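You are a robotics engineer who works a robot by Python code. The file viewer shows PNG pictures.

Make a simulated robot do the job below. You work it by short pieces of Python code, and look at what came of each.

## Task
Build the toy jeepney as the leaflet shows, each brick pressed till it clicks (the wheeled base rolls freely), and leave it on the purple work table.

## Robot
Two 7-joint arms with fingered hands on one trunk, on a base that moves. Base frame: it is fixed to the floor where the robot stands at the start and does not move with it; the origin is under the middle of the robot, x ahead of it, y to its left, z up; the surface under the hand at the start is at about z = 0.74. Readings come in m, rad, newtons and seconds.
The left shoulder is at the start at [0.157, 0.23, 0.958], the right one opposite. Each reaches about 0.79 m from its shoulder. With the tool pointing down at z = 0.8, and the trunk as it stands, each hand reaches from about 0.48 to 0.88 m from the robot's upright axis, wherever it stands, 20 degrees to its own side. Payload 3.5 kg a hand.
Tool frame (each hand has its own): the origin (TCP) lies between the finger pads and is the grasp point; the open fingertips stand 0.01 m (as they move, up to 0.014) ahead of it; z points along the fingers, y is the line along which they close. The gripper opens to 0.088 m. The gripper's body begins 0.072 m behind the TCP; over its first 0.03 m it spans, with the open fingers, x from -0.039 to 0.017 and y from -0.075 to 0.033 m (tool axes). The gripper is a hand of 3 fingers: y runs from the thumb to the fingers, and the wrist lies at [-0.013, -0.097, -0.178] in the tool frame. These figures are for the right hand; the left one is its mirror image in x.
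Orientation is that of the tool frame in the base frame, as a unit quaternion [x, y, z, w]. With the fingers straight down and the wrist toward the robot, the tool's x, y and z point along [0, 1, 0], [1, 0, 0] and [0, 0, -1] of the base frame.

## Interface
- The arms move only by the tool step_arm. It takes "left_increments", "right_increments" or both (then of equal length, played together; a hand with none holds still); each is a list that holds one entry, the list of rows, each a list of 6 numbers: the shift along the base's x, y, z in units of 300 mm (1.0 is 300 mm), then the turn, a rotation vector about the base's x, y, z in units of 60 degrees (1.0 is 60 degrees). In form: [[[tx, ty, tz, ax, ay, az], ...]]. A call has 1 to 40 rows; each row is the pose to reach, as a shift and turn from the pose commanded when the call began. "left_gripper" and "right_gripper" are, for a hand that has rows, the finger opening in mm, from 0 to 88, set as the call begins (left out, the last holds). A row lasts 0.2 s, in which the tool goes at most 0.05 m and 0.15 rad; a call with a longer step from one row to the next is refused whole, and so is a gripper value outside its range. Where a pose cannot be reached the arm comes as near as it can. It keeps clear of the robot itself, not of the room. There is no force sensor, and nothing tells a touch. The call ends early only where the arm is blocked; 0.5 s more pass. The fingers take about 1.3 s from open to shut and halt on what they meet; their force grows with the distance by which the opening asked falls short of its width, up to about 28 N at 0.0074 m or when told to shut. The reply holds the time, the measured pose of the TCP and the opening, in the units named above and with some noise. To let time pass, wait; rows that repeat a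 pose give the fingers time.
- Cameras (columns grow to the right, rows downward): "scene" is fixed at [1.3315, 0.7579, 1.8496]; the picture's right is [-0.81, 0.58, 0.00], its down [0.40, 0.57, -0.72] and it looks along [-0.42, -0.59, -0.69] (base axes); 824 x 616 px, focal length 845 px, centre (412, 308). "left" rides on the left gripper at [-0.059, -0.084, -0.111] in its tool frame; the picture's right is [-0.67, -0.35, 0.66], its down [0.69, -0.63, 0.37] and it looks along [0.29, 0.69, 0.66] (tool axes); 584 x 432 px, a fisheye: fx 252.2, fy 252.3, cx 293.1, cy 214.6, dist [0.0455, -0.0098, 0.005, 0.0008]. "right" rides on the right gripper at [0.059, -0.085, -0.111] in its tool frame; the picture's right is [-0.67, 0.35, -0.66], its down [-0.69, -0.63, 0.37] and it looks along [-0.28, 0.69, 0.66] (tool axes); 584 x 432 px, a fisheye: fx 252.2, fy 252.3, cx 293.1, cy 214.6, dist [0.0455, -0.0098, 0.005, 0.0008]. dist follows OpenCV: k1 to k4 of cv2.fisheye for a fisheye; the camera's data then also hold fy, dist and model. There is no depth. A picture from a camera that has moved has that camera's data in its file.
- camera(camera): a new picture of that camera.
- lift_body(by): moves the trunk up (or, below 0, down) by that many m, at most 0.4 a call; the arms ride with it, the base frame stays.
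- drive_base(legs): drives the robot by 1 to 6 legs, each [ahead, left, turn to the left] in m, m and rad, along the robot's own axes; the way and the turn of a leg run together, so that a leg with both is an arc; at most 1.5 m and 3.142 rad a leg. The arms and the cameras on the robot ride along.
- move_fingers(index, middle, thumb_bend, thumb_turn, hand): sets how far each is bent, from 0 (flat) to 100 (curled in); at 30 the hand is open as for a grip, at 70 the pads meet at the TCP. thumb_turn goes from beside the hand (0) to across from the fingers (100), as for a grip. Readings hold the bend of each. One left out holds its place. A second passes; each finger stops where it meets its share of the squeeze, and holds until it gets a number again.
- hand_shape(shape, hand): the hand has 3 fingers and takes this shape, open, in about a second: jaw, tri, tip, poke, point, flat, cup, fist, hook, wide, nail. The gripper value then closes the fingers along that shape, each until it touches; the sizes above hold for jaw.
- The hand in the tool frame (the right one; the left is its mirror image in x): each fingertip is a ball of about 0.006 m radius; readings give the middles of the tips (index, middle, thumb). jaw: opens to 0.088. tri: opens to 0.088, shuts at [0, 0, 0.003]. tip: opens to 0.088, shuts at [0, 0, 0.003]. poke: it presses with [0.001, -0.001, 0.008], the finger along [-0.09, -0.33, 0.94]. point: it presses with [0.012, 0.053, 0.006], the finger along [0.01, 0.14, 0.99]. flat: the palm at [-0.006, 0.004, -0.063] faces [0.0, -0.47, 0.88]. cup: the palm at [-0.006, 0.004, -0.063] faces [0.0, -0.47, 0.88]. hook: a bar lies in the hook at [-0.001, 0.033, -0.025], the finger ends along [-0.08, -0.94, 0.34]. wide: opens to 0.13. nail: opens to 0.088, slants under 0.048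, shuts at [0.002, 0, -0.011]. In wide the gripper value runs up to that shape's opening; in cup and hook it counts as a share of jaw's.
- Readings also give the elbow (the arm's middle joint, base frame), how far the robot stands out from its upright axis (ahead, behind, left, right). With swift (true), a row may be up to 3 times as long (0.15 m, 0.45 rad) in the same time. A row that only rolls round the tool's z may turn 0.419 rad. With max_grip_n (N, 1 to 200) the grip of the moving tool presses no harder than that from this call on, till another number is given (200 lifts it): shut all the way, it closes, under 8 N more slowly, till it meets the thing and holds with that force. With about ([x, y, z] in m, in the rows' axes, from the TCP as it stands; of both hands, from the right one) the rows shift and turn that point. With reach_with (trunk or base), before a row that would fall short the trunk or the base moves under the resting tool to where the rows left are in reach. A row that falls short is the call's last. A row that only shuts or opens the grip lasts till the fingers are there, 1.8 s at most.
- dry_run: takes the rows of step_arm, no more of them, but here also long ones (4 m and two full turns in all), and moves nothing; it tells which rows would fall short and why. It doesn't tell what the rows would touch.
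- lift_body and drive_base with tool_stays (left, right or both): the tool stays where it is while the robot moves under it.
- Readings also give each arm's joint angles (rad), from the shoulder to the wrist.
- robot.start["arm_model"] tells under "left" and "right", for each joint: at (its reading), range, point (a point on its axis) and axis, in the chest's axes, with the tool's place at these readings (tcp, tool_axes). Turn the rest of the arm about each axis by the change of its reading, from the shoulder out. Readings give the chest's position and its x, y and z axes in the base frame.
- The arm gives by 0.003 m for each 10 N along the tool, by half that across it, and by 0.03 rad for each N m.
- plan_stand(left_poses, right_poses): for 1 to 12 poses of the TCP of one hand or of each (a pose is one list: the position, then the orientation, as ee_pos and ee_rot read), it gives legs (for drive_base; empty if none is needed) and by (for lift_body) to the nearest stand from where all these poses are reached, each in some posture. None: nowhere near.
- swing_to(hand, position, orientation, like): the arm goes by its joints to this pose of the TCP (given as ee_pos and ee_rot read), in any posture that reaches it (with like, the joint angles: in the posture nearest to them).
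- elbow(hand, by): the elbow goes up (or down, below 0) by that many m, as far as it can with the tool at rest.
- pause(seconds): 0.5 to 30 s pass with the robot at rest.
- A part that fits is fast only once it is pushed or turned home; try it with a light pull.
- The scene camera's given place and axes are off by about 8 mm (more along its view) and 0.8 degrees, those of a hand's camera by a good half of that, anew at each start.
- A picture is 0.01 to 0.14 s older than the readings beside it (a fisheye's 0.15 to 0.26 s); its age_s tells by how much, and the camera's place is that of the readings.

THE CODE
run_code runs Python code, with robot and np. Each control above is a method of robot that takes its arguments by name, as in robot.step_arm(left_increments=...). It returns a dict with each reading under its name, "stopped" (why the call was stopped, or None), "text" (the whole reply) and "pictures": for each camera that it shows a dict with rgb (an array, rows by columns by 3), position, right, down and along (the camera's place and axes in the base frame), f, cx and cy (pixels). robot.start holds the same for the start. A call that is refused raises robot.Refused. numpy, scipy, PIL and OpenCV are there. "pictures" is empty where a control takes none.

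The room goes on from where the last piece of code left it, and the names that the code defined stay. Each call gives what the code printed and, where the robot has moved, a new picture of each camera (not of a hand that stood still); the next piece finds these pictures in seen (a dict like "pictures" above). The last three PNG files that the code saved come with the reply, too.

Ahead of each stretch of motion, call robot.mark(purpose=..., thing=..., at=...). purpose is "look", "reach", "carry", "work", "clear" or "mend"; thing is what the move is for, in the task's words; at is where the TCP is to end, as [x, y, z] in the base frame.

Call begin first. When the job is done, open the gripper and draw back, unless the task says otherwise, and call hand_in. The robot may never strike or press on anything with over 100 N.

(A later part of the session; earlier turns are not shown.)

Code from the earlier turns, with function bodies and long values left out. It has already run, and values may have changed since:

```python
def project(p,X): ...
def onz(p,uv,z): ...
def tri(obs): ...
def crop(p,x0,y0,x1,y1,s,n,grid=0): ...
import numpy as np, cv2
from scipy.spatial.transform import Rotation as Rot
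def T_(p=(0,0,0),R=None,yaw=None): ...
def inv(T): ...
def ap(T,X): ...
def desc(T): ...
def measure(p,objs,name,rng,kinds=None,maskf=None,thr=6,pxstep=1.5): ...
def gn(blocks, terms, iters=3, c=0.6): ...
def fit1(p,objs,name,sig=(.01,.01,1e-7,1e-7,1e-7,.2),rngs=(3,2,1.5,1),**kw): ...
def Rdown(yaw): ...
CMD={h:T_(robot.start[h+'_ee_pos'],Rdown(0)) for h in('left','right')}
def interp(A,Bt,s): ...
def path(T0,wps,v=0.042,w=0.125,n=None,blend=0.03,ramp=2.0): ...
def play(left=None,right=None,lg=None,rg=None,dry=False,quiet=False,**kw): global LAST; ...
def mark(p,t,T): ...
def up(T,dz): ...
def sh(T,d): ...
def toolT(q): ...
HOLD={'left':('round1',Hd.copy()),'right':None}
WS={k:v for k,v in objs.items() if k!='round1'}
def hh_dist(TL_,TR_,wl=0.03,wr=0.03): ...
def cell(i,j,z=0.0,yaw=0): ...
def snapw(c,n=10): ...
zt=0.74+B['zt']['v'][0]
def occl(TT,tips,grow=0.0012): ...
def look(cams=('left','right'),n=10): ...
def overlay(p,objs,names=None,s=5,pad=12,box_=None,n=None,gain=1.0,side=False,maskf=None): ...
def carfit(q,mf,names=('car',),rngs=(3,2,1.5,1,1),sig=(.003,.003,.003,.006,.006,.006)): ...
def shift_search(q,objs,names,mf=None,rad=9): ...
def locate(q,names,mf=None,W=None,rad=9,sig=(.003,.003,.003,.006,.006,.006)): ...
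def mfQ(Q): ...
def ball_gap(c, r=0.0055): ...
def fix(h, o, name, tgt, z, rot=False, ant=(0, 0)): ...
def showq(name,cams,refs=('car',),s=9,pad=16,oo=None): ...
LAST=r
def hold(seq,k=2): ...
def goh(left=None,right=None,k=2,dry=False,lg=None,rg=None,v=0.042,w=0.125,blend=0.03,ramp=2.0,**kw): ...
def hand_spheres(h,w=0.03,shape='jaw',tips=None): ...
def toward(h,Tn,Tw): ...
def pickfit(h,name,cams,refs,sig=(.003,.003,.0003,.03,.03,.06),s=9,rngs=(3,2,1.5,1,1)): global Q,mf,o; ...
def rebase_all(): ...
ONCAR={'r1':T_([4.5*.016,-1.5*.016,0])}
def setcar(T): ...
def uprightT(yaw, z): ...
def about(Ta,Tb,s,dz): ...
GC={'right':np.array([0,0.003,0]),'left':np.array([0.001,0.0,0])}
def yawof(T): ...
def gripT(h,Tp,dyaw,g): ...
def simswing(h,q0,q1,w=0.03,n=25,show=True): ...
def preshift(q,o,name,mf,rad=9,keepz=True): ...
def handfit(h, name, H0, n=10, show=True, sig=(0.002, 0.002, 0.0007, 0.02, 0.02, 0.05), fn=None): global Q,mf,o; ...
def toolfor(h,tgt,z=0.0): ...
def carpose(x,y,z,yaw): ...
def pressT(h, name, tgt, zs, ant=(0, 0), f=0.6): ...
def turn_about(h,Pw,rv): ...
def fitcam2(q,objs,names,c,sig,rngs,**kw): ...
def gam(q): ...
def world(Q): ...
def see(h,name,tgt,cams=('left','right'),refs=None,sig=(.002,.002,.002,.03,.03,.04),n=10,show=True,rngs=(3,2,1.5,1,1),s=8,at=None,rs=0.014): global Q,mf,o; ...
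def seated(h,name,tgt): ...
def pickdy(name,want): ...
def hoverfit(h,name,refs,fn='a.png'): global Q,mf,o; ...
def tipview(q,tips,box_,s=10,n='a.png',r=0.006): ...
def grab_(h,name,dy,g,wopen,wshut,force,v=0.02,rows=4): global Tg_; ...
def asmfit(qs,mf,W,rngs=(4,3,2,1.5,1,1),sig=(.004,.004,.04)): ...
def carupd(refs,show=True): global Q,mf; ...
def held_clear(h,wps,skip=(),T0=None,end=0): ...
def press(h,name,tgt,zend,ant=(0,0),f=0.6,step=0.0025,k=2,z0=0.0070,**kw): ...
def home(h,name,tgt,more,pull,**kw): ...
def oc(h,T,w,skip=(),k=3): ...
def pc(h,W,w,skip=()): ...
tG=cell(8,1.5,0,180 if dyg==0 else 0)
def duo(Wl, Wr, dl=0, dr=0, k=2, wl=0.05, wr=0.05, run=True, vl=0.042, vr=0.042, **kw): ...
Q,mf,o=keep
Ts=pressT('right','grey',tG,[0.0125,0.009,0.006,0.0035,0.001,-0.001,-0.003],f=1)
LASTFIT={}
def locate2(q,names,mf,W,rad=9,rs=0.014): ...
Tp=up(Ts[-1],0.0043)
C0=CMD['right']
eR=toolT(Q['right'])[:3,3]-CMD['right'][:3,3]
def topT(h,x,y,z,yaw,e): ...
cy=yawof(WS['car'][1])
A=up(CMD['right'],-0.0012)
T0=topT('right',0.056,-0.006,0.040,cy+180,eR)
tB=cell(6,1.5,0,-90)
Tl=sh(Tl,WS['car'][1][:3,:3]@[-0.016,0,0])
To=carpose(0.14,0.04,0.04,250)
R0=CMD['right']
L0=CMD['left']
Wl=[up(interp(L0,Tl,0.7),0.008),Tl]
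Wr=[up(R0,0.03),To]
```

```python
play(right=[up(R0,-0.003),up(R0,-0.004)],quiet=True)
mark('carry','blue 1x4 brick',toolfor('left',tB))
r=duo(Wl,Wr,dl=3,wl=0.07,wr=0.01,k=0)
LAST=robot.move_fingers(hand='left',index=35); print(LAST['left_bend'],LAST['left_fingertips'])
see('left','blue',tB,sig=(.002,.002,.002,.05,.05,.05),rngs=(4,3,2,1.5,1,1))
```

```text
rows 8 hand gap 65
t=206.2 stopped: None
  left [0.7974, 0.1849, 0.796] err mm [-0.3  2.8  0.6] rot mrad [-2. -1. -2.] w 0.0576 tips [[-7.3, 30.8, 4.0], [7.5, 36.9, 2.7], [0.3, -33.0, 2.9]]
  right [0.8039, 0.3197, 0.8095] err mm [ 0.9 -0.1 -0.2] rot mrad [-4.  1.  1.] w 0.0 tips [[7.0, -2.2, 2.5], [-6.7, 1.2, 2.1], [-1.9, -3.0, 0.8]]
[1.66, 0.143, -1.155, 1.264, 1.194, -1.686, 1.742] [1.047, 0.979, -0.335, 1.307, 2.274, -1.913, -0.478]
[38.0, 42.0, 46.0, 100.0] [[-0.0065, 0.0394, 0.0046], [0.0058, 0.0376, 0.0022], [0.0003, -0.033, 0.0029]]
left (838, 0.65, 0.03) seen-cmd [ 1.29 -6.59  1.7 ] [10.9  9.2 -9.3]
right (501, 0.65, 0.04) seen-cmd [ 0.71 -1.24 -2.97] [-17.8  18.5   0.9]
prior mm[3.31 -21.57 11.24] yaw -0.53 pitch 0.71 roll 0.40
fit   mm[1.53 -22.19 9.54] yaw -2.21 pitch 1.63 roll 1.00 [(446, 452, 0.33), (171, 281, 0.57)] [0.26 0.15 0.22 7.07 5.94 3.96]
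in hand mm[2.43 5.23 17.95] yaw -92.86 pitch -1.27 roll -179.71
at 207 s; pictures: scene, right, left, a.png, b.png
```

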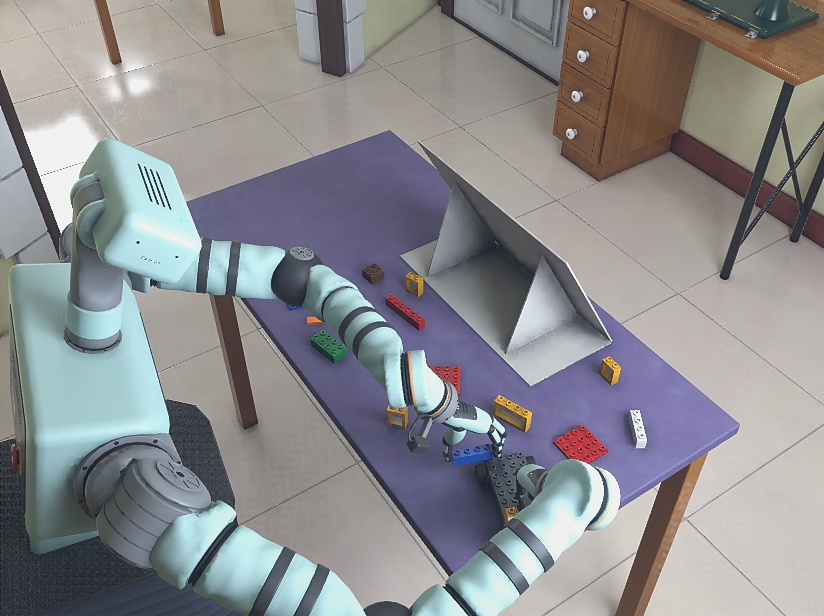

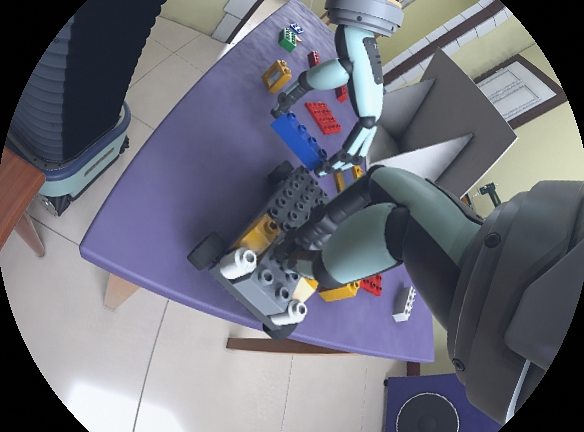

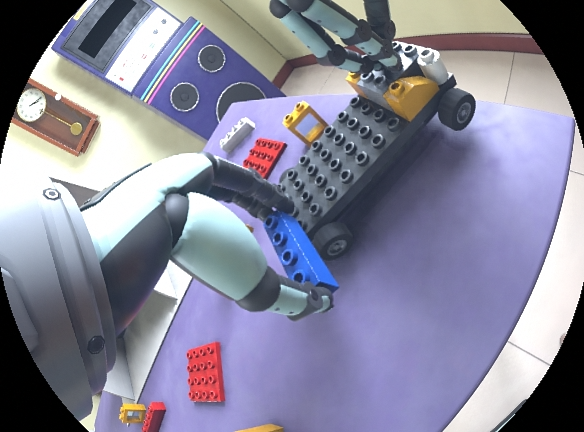

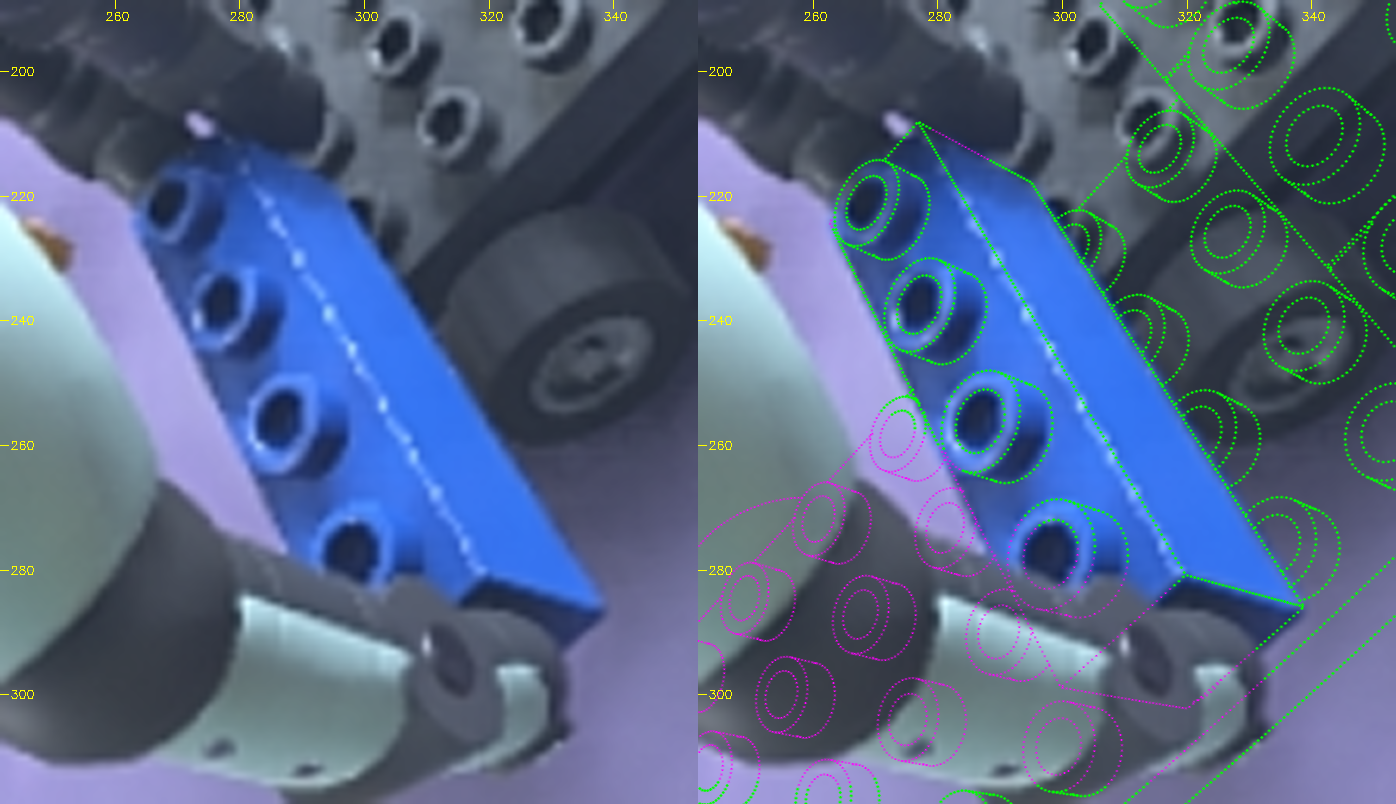

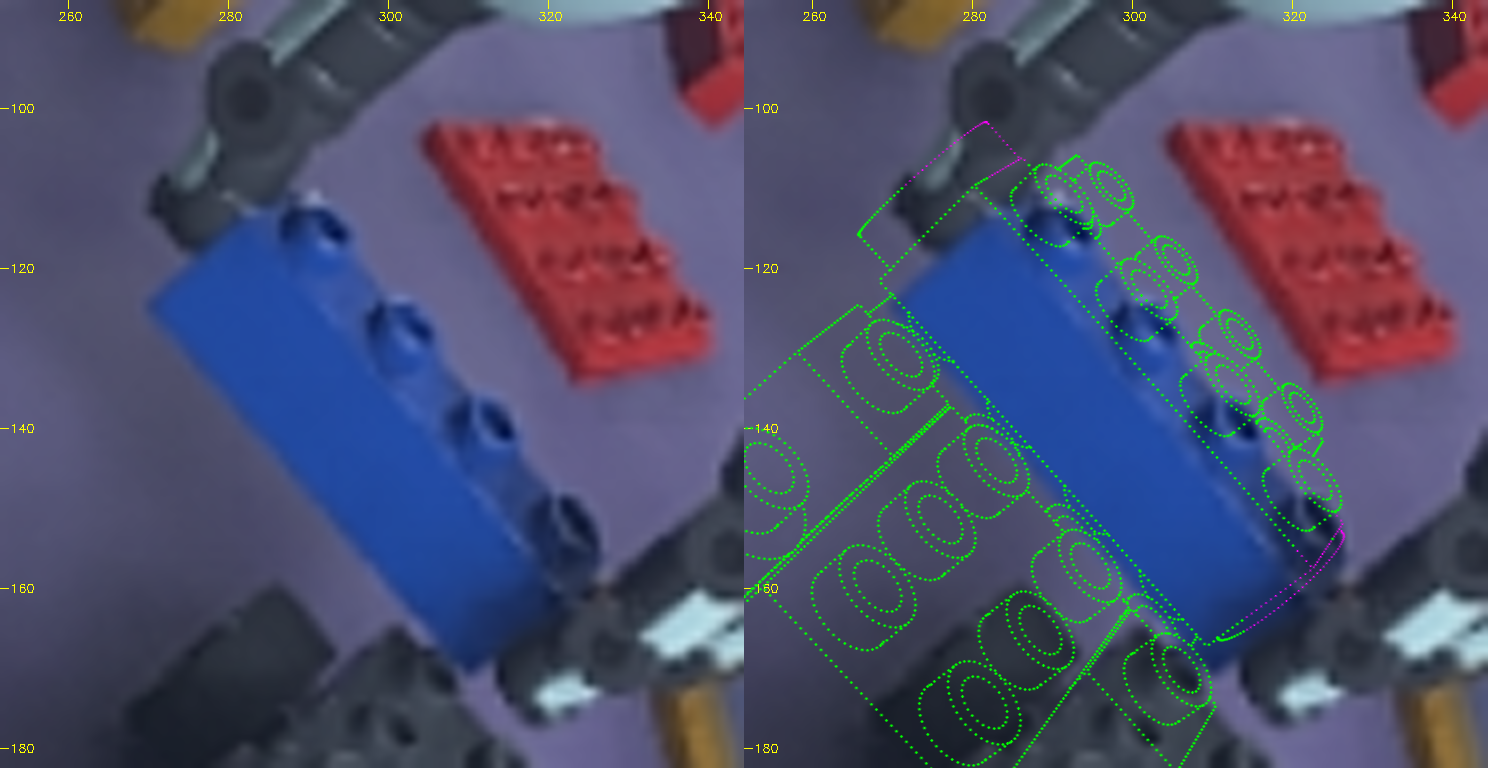

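```python
HOLD['left']=('blue',T_([0.00163,0.0035,0.01625],HOLD['left'][1][:3,:3])); LASTFIT.clear()
handfit('left','blue',HOLD['left'][1],show=False)
Tcar0=WS['car'][1].copy()
Q,mf=look(('left','right'),10); Q={c:gam(q) for c,q in Q.items()}; W=world(Q)
Q['left']=locate2(Q['left'],('roofA','white','roofB','winC','winB','red2'),mf,W,rs=0.006); Q['right']=locate2(Q['right'],('roofA','white','winA','green','red1','red2'),mf,W,rs=0.006)
for c in Q: print(c,Q[c]['fit'],((toolT(Q[c])[:3,3]-CMD[c][:3,3])*1000).round(2))
# hand-picked: top of near round's stud, near rear wheel hub (left picture)
crop(Q['left'],260,20,500,280,4,'a.png'); crop(Q['right'],170,150,400,370,4,'b.png')
sc=snapw('scene',6); crop(sc,420,400,640,600,4,'c.png')
```

```text
left blue shift [ 0.   -0.75] in hand mm[1.72 3.50 16.34] yaw -93.10 pitch -0.46 roll 179.81 [(445, 459, 0.22)] [0.46 0.22 0.42 6.4  7.02 3.86]
left (1836, 0.38, 0.28) [-0.11  1.87 -0.88]
right (1226, 0.32, 0.19) [ 3.38  2.69 -0.99]
at 207 s; pictures: a.png, b.png, c.png
```

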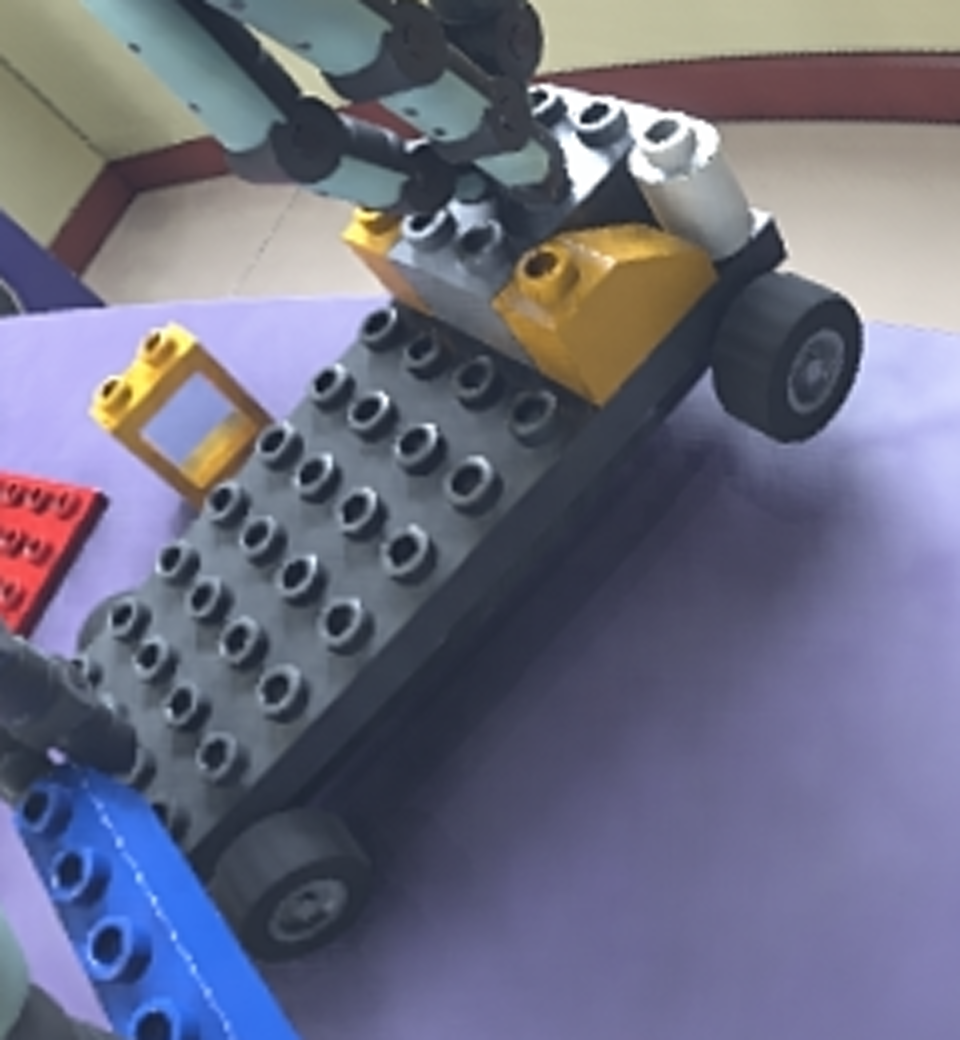

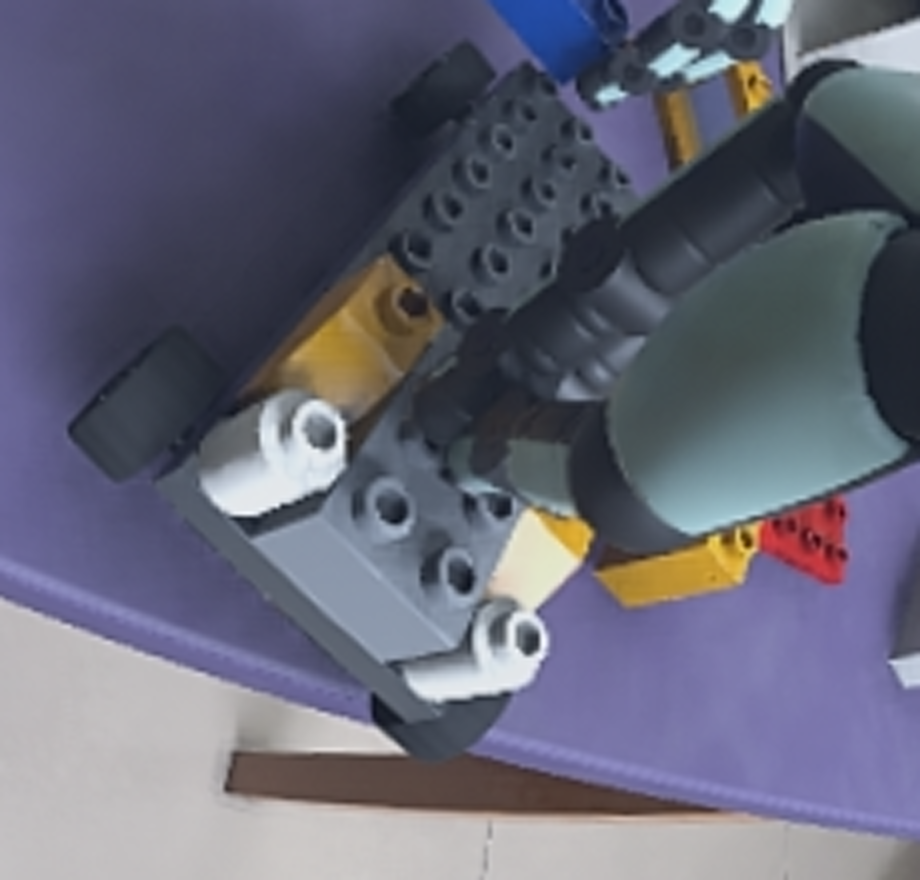

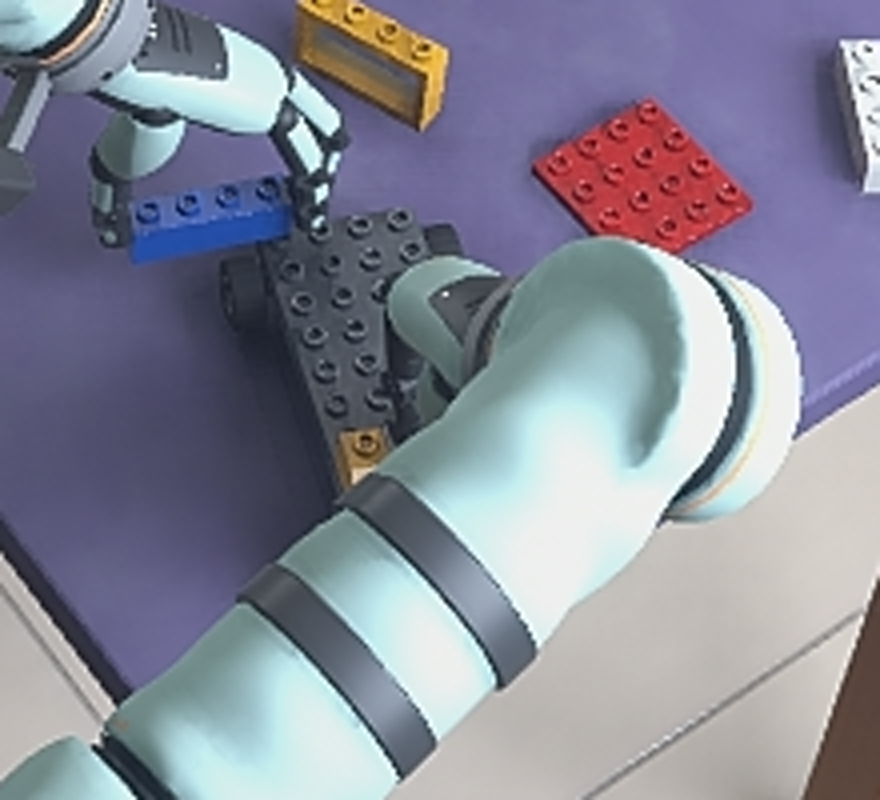

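```python
def asmfit6(qs,mf,W,T0,rngs=(5,4,3,2,1.5,1,1),sig=(.004,.004,.004,.04,.04,.04),c=(0,0,0)):
    B={'c':dict(v=np.zeros(6),sig=sig)}; names=['car']+list(ONCAR); L=dict(ONCAR,car=np.eye(4)); c=np.array(c,float)
    def TT(v): return T0@T_(c+v[:3],Rot.from_rotvec(v[3:]).as_matrix())@T_(-c)
    for rng in rngs:
        W=dict(W); W.update({n:(WS[n][0],TT(B['c']['v'])@L[n]) for n in names}); terms=[]
        for q in qs:
            for n in names:
                m=measure(q,W,n,rng,maskf=mf)
                if m is None or len(m['X'])<3: continue
                terms.append((['c'],lambda v,m=m,n=n,q=q:(project(q,ap(TT(v)@L[n],m['X']))*m['n']).sum(1)-m['d'],m['w'],True))
        gn(B,terms,2,c=max(rng*0.4,0.4))
    T=TT(B['c']['v']); W.update({n:(WS[n][0],T@L[n]) for n in names})
    return T,sum(shift_search(q,W,names,mf,0)[3] for q in qs),W
Tt=toolT(Q['right']); mf=mfQ(Q); best=None
for yaw in(64,67,70,73,76):
    R=Rot.from_euler('ZY',[yaw,-4],degrees=True).as_matrix(); T0=T_(Tt[:3,3]-R@[0.0575,-0.0065,0.030],R)
    T,sc_,W=asmfit6(list(Q.values()),mf,world(Q),T0,c=(0.056,-0.008,0.02)); print(yaw,round(sc_,2),desc(T))
    if best is None or sc_>best[0]: best=(sc_,T,W)
_,Tc,W=best; print('TCP in car',(ap(inv(Tc),[Tt[:3,3]])*1000).round(1)); print('wheels',ap(Tc,[[x,y,-0.0312] for x in(-.066,.066) for y in(-.039,.039)]).round(4))
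print('table edge',[onz(Q['right'],np.array(p),zt).round(3) for p in([170,300],[220,317],[350,350])])
overlay(Q['left'],W,['car']+list(ONCAR),s=3.5,box_=(260,20,500,280),n='a.png',maskf=mf,side=True)
```

```text
64 0.8 mm[777.99 276.67 774.05] yaw 65.39 pitch -3.07 roll -0.53
67 0.79 mm[778.02 276.64 774.08] yaw 65.42 pitch -3.04 roll -0.54
70 0.26 mm[781.51 273.46 774.76] yaw 69.04 pitch -3.20 roll -1.02
73 0.15 mm[783.60 271.87 774.48] yaw 72.14 pitch -3.80 roll -1.12
76 0.12 mm[786.98 270.47 774.99] yaw 75.82 pitch -3.21 roll -1.44
TCP in car [[55.3 -7.1 31.6]]
wheels [[0.787  0.2019 0.7397]
 [0.7161 0.2344 0.739 ]
 [0.8418 0.3217 0.7468]
 [0.7709 0.3542 0.7461]]
table edge [array([0.852, 0.357, 0.739]), array([0.811, 0.358, 0.739]), array([0.649, 0.364, 0.739])]
at 207 s; pictures: a.png
```

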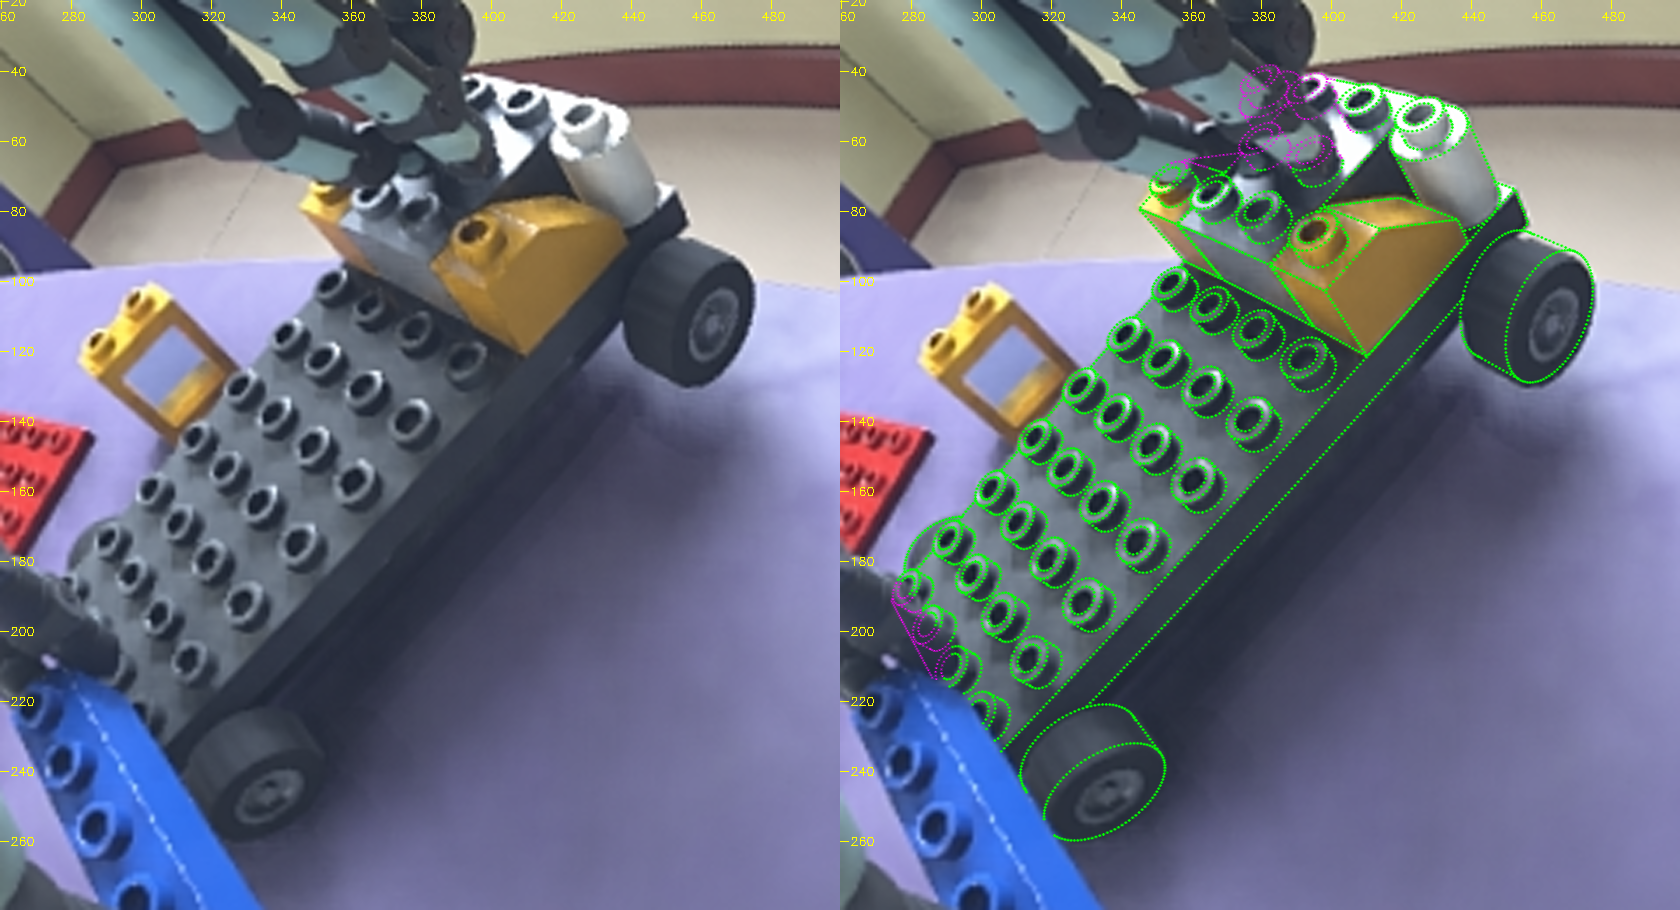

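```python
Tdes=T_([0.789,0.170,Tcar0[2,3]],yaw=68.0)
Tn=toolT(Q['right']); Rz=T_([0,0,0],yaw=68.0-65.4)[:3,:3]
pend=ap(Tdes,[[0.0553,-0.0071,0.0316]])[0]
Tend=toward('right',Tn,T_(pend,Rz@Tn[:3,:3])); R0=CMD['right']; ax=Tc[:3,0]*[1,1,0]
Wr=[sh(R0,-0.03*ax),up(Tend,R0[2,3]-Tend[2,3]),Tend]
setcar(Tdes); Lp=carpose(-0.078,-0.008,0.040,142); L0=CMD['left']; Wl=[up(interp(L0,Lp,0.25),0.015),Lp]
print(desc(Tend),held_clear('left',Wl,skip=['car']+list(ONCAR)))
mark('mend','wheeled base',Tend)
pl=path(L0,Wl,0.025,0.125,None,0.03,2.0); pr=[R0]+path(R0,Wr,0.016,0.125,None,0.008,2.0); print(len(pl),len(pr),round(1000*min(hh_dist(a,b,0.07,0.01) for a,b in zip(pl+[pl[-1]]*30,pr))))
r=play(left=pl,right=hold(pr,2))
Q,mf=look(('left','right'),10); Q={c:gam(q) for c,q in Q.items()}; W=world(Q)
Q['left']=locate2(Q['left'],('roofA','white','roofB','winA'),mf,W,rs=0.006); Q['right']=locate2(Q['right'],('roofB','white','winA','green','red1','winC'),mf,W,rs=0.006)
for c in Q: print(c,Q[c]['fit'],((toolT(Q[c])[:3,3]-CMD[c][:3,3])*1000).round(2))
mf=mfQ(Q); best=max((asmfit6(list(Q.values()),mf,world(Q),Tdes@T_([.056,-.008,0])@T_([0,0,0],yaw=d)@T_([-.056,.008,0]),c=(0.056,-0.008,0.02)) for d in(-6,-3,0,3,6)),key=lambda x:x[1]); print(best[1],desc(best[0]))
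```

```text
mm[812.92 215.92 802.24] yaw -17.40 pitch 0.00 roll 180.00 [('winA', np.float64(43.0)), ('scr', np.float64(45.6)), ('roofA', np.float64(75.7)), ('winC', np.float64(111.0))]
6 11 64
t=209.7 stopped: None
  left [0.7667, 0.095, 0.8099] err mm [-0.5  0.3  0.2] rot mrad [-2. -5.  1.] w 0.0576 tips [[-4.3, 39.0, 4.4], [5.8, 37.6, 2.2], [0.3, -33.0, 2.9]]
  right [0.8135, 0.2172, 0.8011] err mm [ 0.6  1.3 -1.1] rot mrad [-1.  4.  0.] w 0.0 tips [[5.5, -3.1, 1.2], [-6.7, 1.2, 2.1], [-0.5, 0.1, -0.1]]
left (2208, 0.35, 0.37) [-0.89  1.66 -0.24]
right (1855, 0.28, 0.28) [ 3.64  2.11 -0.08]
0.023265392310801283 mm[785.26 171.98 773.26] yaw 63.30 pitch 3.38 roll -0.92
at 210 s; pictures: scene, right, left
```

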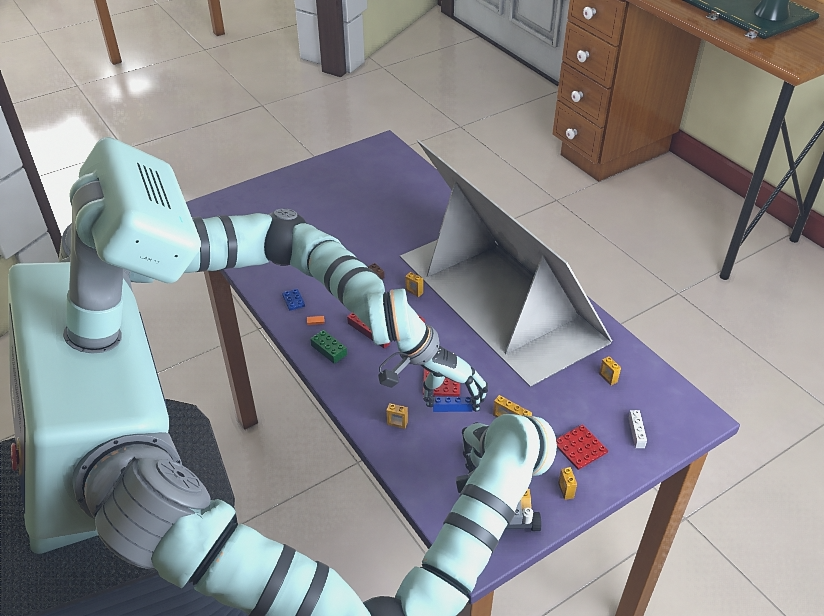

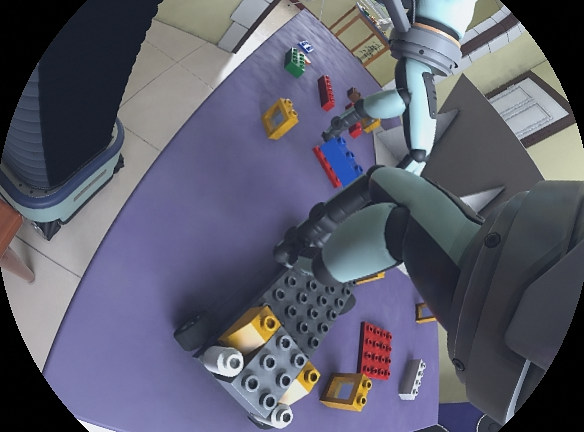

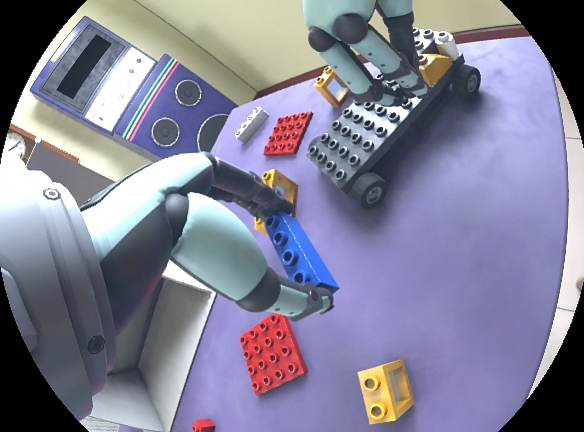

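```python
a=tri([(Q['left'],(446,39)),(Q['right'],(229,362))]) if False else None
p1=onz(Q['right'],np.array([229,362]),0.76966+0.0238); p2=onz(Q['right'],np.array([283,417]),0.76966+0.0238); p3=onz(Q['right'],np.array([269,323]),0.76966+0.0238)
print(p1,p2,p3)
yw=np.degrees(np.arctan2(*(p1-p3)[[1,0]])); print(yw)
res=[]
for d in(-4,-2,0,2,4):
    R=T_([0,0,0],yaw=yw+d)[:3,:3]; T0=T_(p1-R@[0.072,-0.024,0.0238],R)
    res.append(asmfit6(list(Q.values()),mf,world(Q),T0,sig=(.004,.004,.0005,.004,.004,.04),c=(0.056,-0.008,0.02))); print(round(res[-1][1],2),desc(res[-1][0]))
Tc,_,W=max(res,key=lambda x:x[1]); Tc=T_([Tc[0,3],Tc[1,3],Tcar0[2,3]],yaw=yawof(Tc)); setcar(Tc)
print('TCP in car',(ap(inv(Tc),[toolT(Q['right'])[:3,3]])*1000).round(1)); print('wheels',ap(Tc,[[x,y,-0.0312] for x in(-.066,.066) for y in(-.039,.039)]).round(4))
overlay(Q['right'],world(Q),['car']+list(ONCAR),s=4,box_=(165,250,370,431),n='a.png',maskf=mf,side=True)
o=world(Q)
for n in('grey','slope1','slope2','r1','round2'):
    b,st=fit1(list(Q.values()),o,n,sig=(.001,.001,.001,.02,.02,.02 if n[0]!='r' else 1e-7),rngs=(2,1.5,1,1),maskf=mf); print(n,desc(inv(WS[n][1])@o[n][1]),st)
```

```text
[0.83605325 0.28644174 0.79346   ] [0.79556292 0.31320384 0.79346   ] [0.8160114  0.26002722 0.79346   ]
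52.81081651613058
0.09 mm[770.76 247.36 769.54] yaw 49.31 pitch -0.27 roll -0.24
0.14 mm[771.52 245.55 769.38] yaw 50.91 pitch -0.49 roll -0.29
0.51 mm[772.74 242.11 769.16] yaw 54.23 pitch -0.73 roll -0.42
0.86 mm[772.98 240.16 770.43] yaw 55.72 pitch 0.10 roll -0.25
0.62 mm[773.13 239.98 769.32] yaw 56.09 pitch -0.59 roll -0.33
TCP in car [[  6.3 -48.5  32.5]]
wheels [[0.768  0.1637 0.7385]
 [0.7036 0.2076 0.7385]
 [0.8424 0.2727 0.7385]
 [0.7779 0.3167 0.7385]]
grey mm[0.16 0.05 0.43] yaw 0.24 pitch -0.49 roll 0.38 [(63, 64, 0.67), (625, 638, 0.25)]
slope1 mm[-0.05 0.27 0.53] yaw 0.27 pitch -0.26 roll 0.69 [(129, 129, 0.26)]
slope2 mm[0.41 -0.16 1.30] yaw -0.29 pitch -0.39 roll 0.10 [(89, 89, 0.28), (239, 239, 0.2)]
r1 mm[-0.05 0.09 0.96] yaw -0.00 pitch 0.11 roll -0.09 [(103, 106, 0.27), (181, 192, 0.19)]
round2 mm[-0.10 0.42 0.18] yaw 0.00 pitch -0.07 roll -0.13 [(125, 134, 0.19)]
at 210 s; pictures: a.png
```

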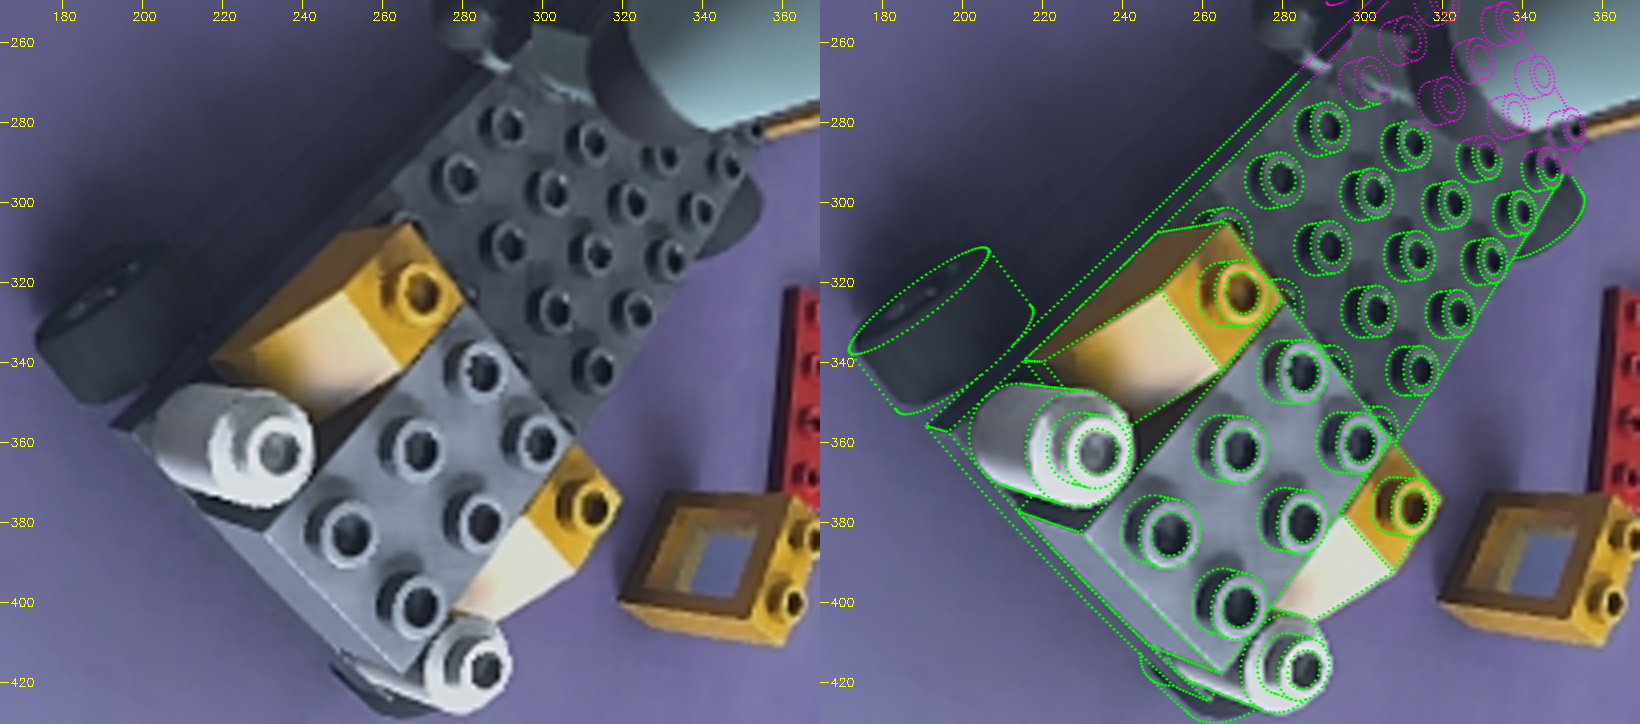

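```python
Tg=gripT('right',WS['grey'][1],0,(0,0,0.0175)); print(desc(Tg),oc('right',Tg,0.062,['grey']))
e=toolT(Q['right'])[:3,3]-CMD['right'][:3,3]; Tgc=sh(Tg,-e); R0=CMD['right']
Wr=[up(R0,0.022),up(Tgc,0.038),up(Tgc,0.022)]; print(pc('right',Wr,0.062))
mark('mend','wheeled base',Tg)
r=goh(right=Wr,v=0.025,blend=0.015,rg=62)
see(None,'grey',WS['grey'][1],at=WS['grey'][1],show=False)
for n in('slope1','slope2','r1','round2'):
    b,st=fit1(list(Q.values()),o,n,sig=(.001,.001,.001,.02,.02,.02 if n[0]!='r' else 1e-7),rngs=(2,1.5,1,1),maskf=mf); print(n,desc(inv(WS[n][1])@o[n][1]),st)
```

```text
mm[805.76 288.25 787.16] yaw -34.28 pitch 0.00 roll 180.00 [(5, 'car'), (8, 'slope1'), (10, 'slope2')]
[('slope2', 2), ('grey', 15), ('slope1', 19), ('car', 20)]
t=211.6 stopped: None
  right [0.8032, 0.286, 0.8097] err mm [ 1.1 -0.1  0.5] rot mrad [-3. -3. -0.] w 0.0632 tips [[7.4, 36.6, 4.3], [-7.0, 36.7, 2.2], [0.7, -36.7, 2.8]]
left (2700, 0.34, 0.41) seen-cmd [-1.42  1.59 -1.64] [-1.2 -5.  -0.6]
right (2317, 0.34, 0.39) seen-cmd [ 4.24  1.16 -0.65] [ 2.9  3.2 -3.5]
prior mm[0.00 0.00 0.00] yaw 0.00 pitch 0.00 roll 0.00
fit   mm[0.06 -0.07 -0.06] yaw 0.34 pitch -0.24 roll -0.13 [(356, 367, 0.32), (479, 490, 0.3)] [0.13 0.16 0.09 6.78 5.08 4.21]
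slope1 mm[0.10 0.42 0.35] yaw -0.29 pitch 0.05 roll 0.10 [(38, 40, 0.25), (45, 46, 0.2)]
slope2 mm[0.26 -0.06 0.18] yaw -0.15 pitch -0.54 roll 0.10 [(181, 185, 0.16), (204, 204, 0.19)]
r1 mm[-0.13 0.04 -0.00] yaw -0.00 pitch 0.16 roll -0.06 [(106, 106, 0.2), (177, 177, 0.2)]
round2 mm[-0.07 0.11 0.06] yaw -0.00 pitch -0.02 roll 0.07 [(64, 65, 0.29)]
at 212 s; pictures: scene, right
```

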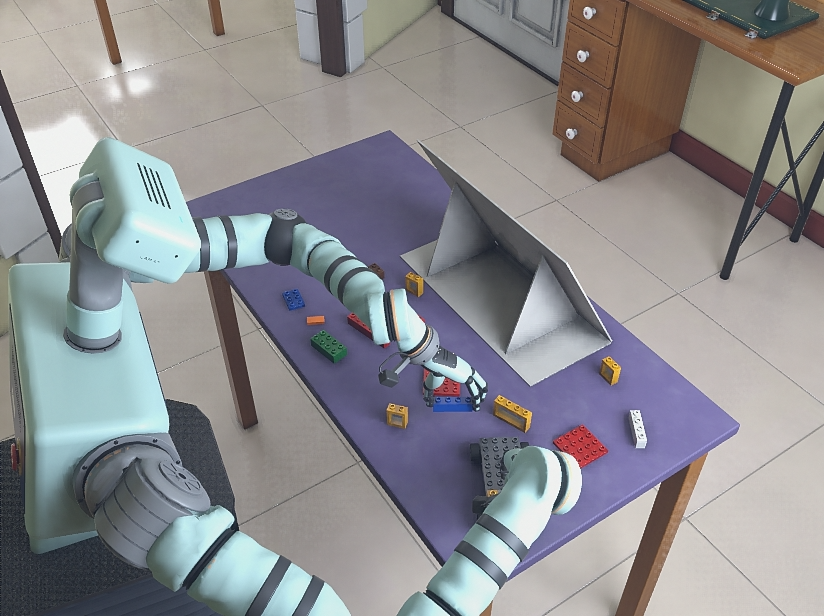

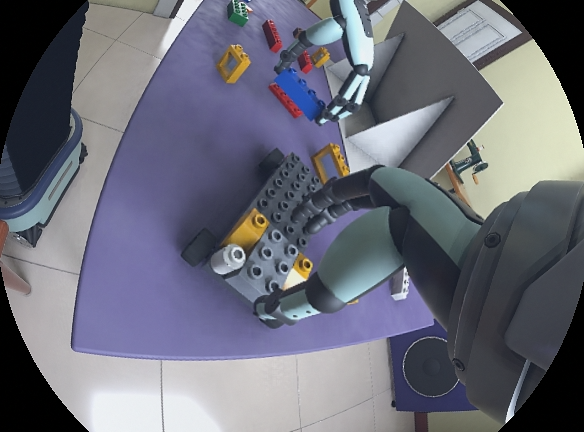

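```python
Tgc=toward('right',toolT(Q['right']),Tg); Tgc[:3,:3]=Tg[:3,:3]
goh(right=[Tgc],v=0.015,k=1,quiet=True); play(right=[Tgc]*3,rg=38,max_grip_n=20)
Tdes=T_([0.793,0.164,Tcar0[2,3]],yaw=71.0); Dm=Tdes@inv(WS['car'][1]); e=Tg[:3,3]-Tgc[:3,3]
Tend=sh(Dm@Tg,-e); print(desc(Tend),round(1000*hh_dist(CMD['left'],Tend,0.07,0.06)))
mark('mend','wheeled base',Tend)
r=goh(right=[up(Tgc,0.006),up(Tend,0.006),up(Tend,-0.0003)],v=0.018,blend=0.004,k=1)
setcar(Tdes); LASTFIT.clear()
carupd({'left':('roofA','white','roofB','winA'),'right':('roofB','white','winA','green','red1','winC')})
```

```text
t=214.8 stopped: None
  right [0.8016, 0.2871, 0.7886] err mm [0.1 0.  0.8] rot mrad [-1. -2. -0.] w 0.04 tips [[6.8, 26.6, 3.3], [-7.3, 26.5, 2.5], [-0.4, -29.9, 2.4]]
mm[807.71 217.86 787.80] yaw -19.00 pitch 0.00 roll 180.00 53
t=216.8 stopped: None
  right [0.8074, 0.2171, 0.7877] err mm [-0.3 -0.8  0.2] rot mrad [-2. -2. -2.] w 0.041 tips [[6.5, 26.1, 3.6], [-6.9, 25.6, 3.6], [0.0, -29.5, 0.9]]
left (2208, 0.36, 0.37) seen-cmd [-0.94  1.69 -0.41]
right (1878, 0.28, 0.29) seen-cmd [3.44 1.07 0.2 ]
car moved mm[0.75 1.12 0.00] yaw -0.44 pitch 0.00 roll 0.00 [0.03 0.03 0.51]
mm[792.18 165.07 769.66] yaw 70.56 pitch 0.00 roll 0.00
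at 217 s; pictures: scene, right, c.png
```

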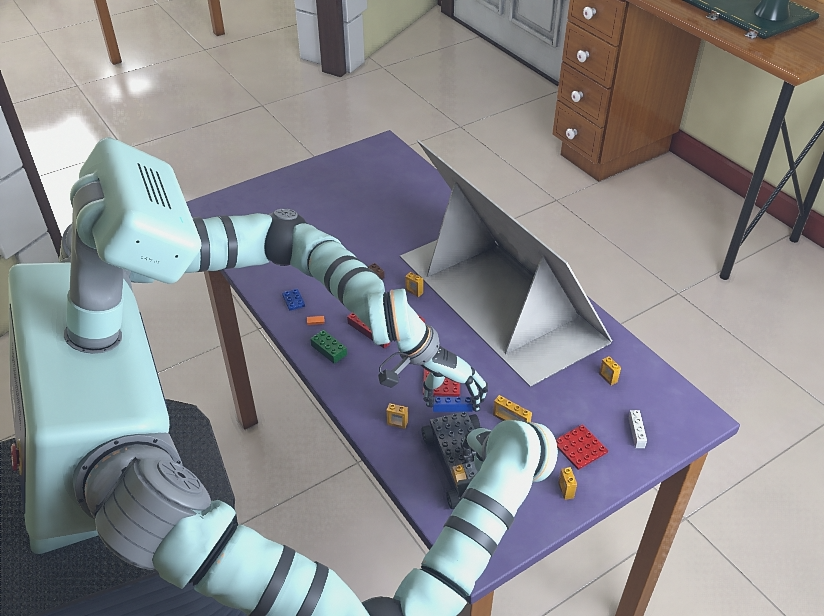

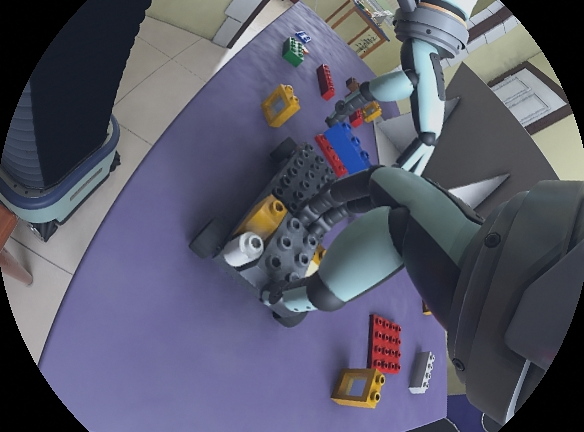

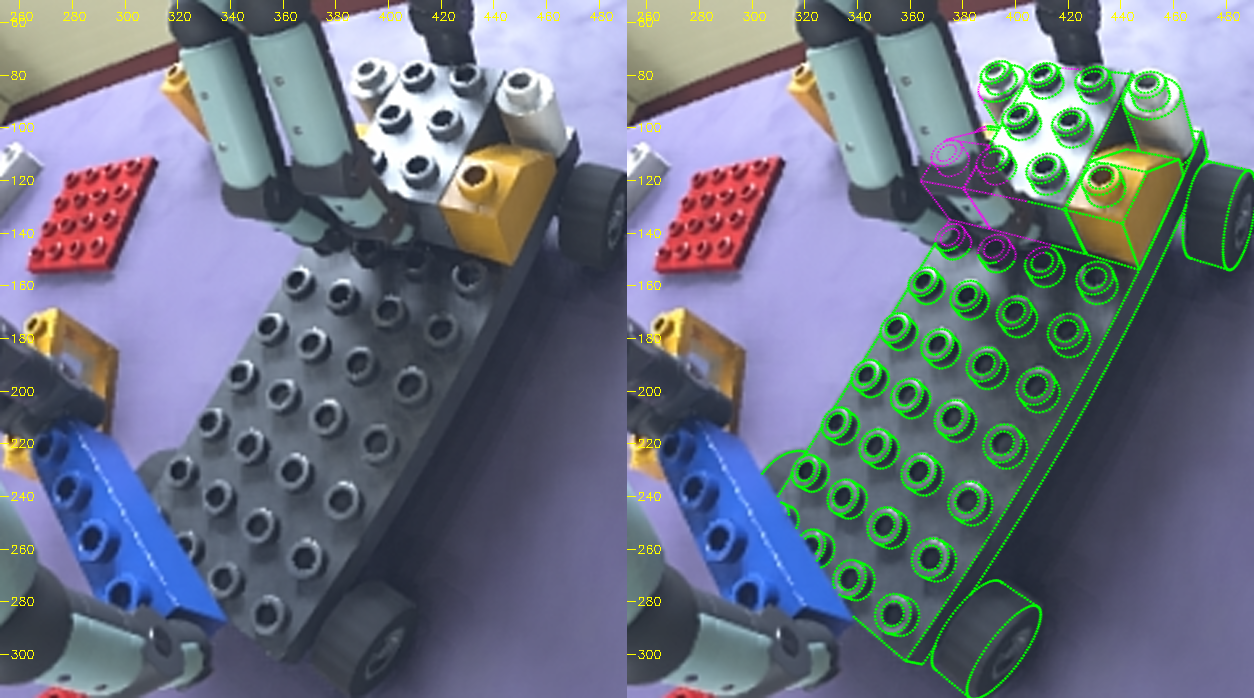

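```python
handfit('left','blue',HOLD['left'][1],show=False)
tB=cell(6,1.5,0,-90); Tl=sh(toolfor('left',tB,0.0105),WS['car'][1][:3,:3]@[-0.014,0,0]); To=carpose(0.14,0.04,0.045,250)
R0=CMD['right']; L0=CMD['left']; Wl=[up(interp(L0,Tl,0.7),0.008),Tl]; Wr=[up(R0,0.032),up(To,0.005),To]
mark('clear','wheeled base',To); play(right=[R0,R0],rg=60,quiet=True)
mark('carry','blue 1x4 brick',toolfor('left',tB))
r=duo(Wl,Wr,dl=4,wl=0.07,wr=0.06,k=0,vr=0.03)
LAST=robot.move_fingers(hand='left',index=24); print(LAST['left_bend'],LAST['left_fingertips'])
see('left','blue',tB,sig=(.002,.002,.002,.05,.05,.05),rngs=(4,3,2,1.5,1,1))
```

```text
left blue shift [0.75 0.  ] in hand mm[1.62 2.94 16.21] yaw -92.62 pitch -0.10 roll 178.83 [(439, 461, 0.23)] [0.52 0.23 0.45 6.53 7.63 4.04]
rows 9 hand gap 50
t=220.6 stopped: None
  left [0.7983, 0.1774, 0.7958] err mm [-0.4  2.8 -0.6] rot mrad [ 3. -1. -4.] w 0.0576 tips [[-4.3, 39.0, 4.4], [5.8, 37.6, 2.2], [0.3, -33.0, 2.9]]
  right [0.8011, 0.3096, 0.8148] err mm [ 0.  -0.8  0.1] rot mrad [ 4. -3. -1.] w 0.0604 tips [[6.8, 36.3, 3.3], [-7.1, 35.9, 4.2], [0.1, -36.7, 3.2]]
[1.646, 0.162, -1.154, 1.311, 1.194, -1.73, 1.833] [1.065, 0.983, -0.361, 1.33, 2.272, -1.894, -0.452]
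[30.0, 42.0, 48.0, 100.0] [[-0.006, 0.0511, 0.0017], [0.0058, 0.0376, 0.0022], [0.0003, -0.033, 0.0029]]
left (2541, 0.31, 0.45) seen-cmd [-0.71  1.96 -2.16] [ 5.2 -0.9 -7.3]
right (1560, 0.37, 0.29) seen-cmd [ 3.57  1.34 -0.89] [ 5.2  0.7 -7.9]
prior mm[-1.35 -12.29 8.34] yaw -0.42 pitch 0.05 roll 0.29
fit   mm[-1.10 -12.05 8.65] yaw -0.17 pitch -0.22 roll 0.54 [(460, 470, 0.27), (253, 259, 0.29)] [0.18 0.13 0.15 6.5  5.02 3.19]
in hand mm[1.37 2.71 15.91] yaw -92.88 pitch 0.16 roll 179.08
at 222 s; pictures: scene, right, left, a.png, b.png
```

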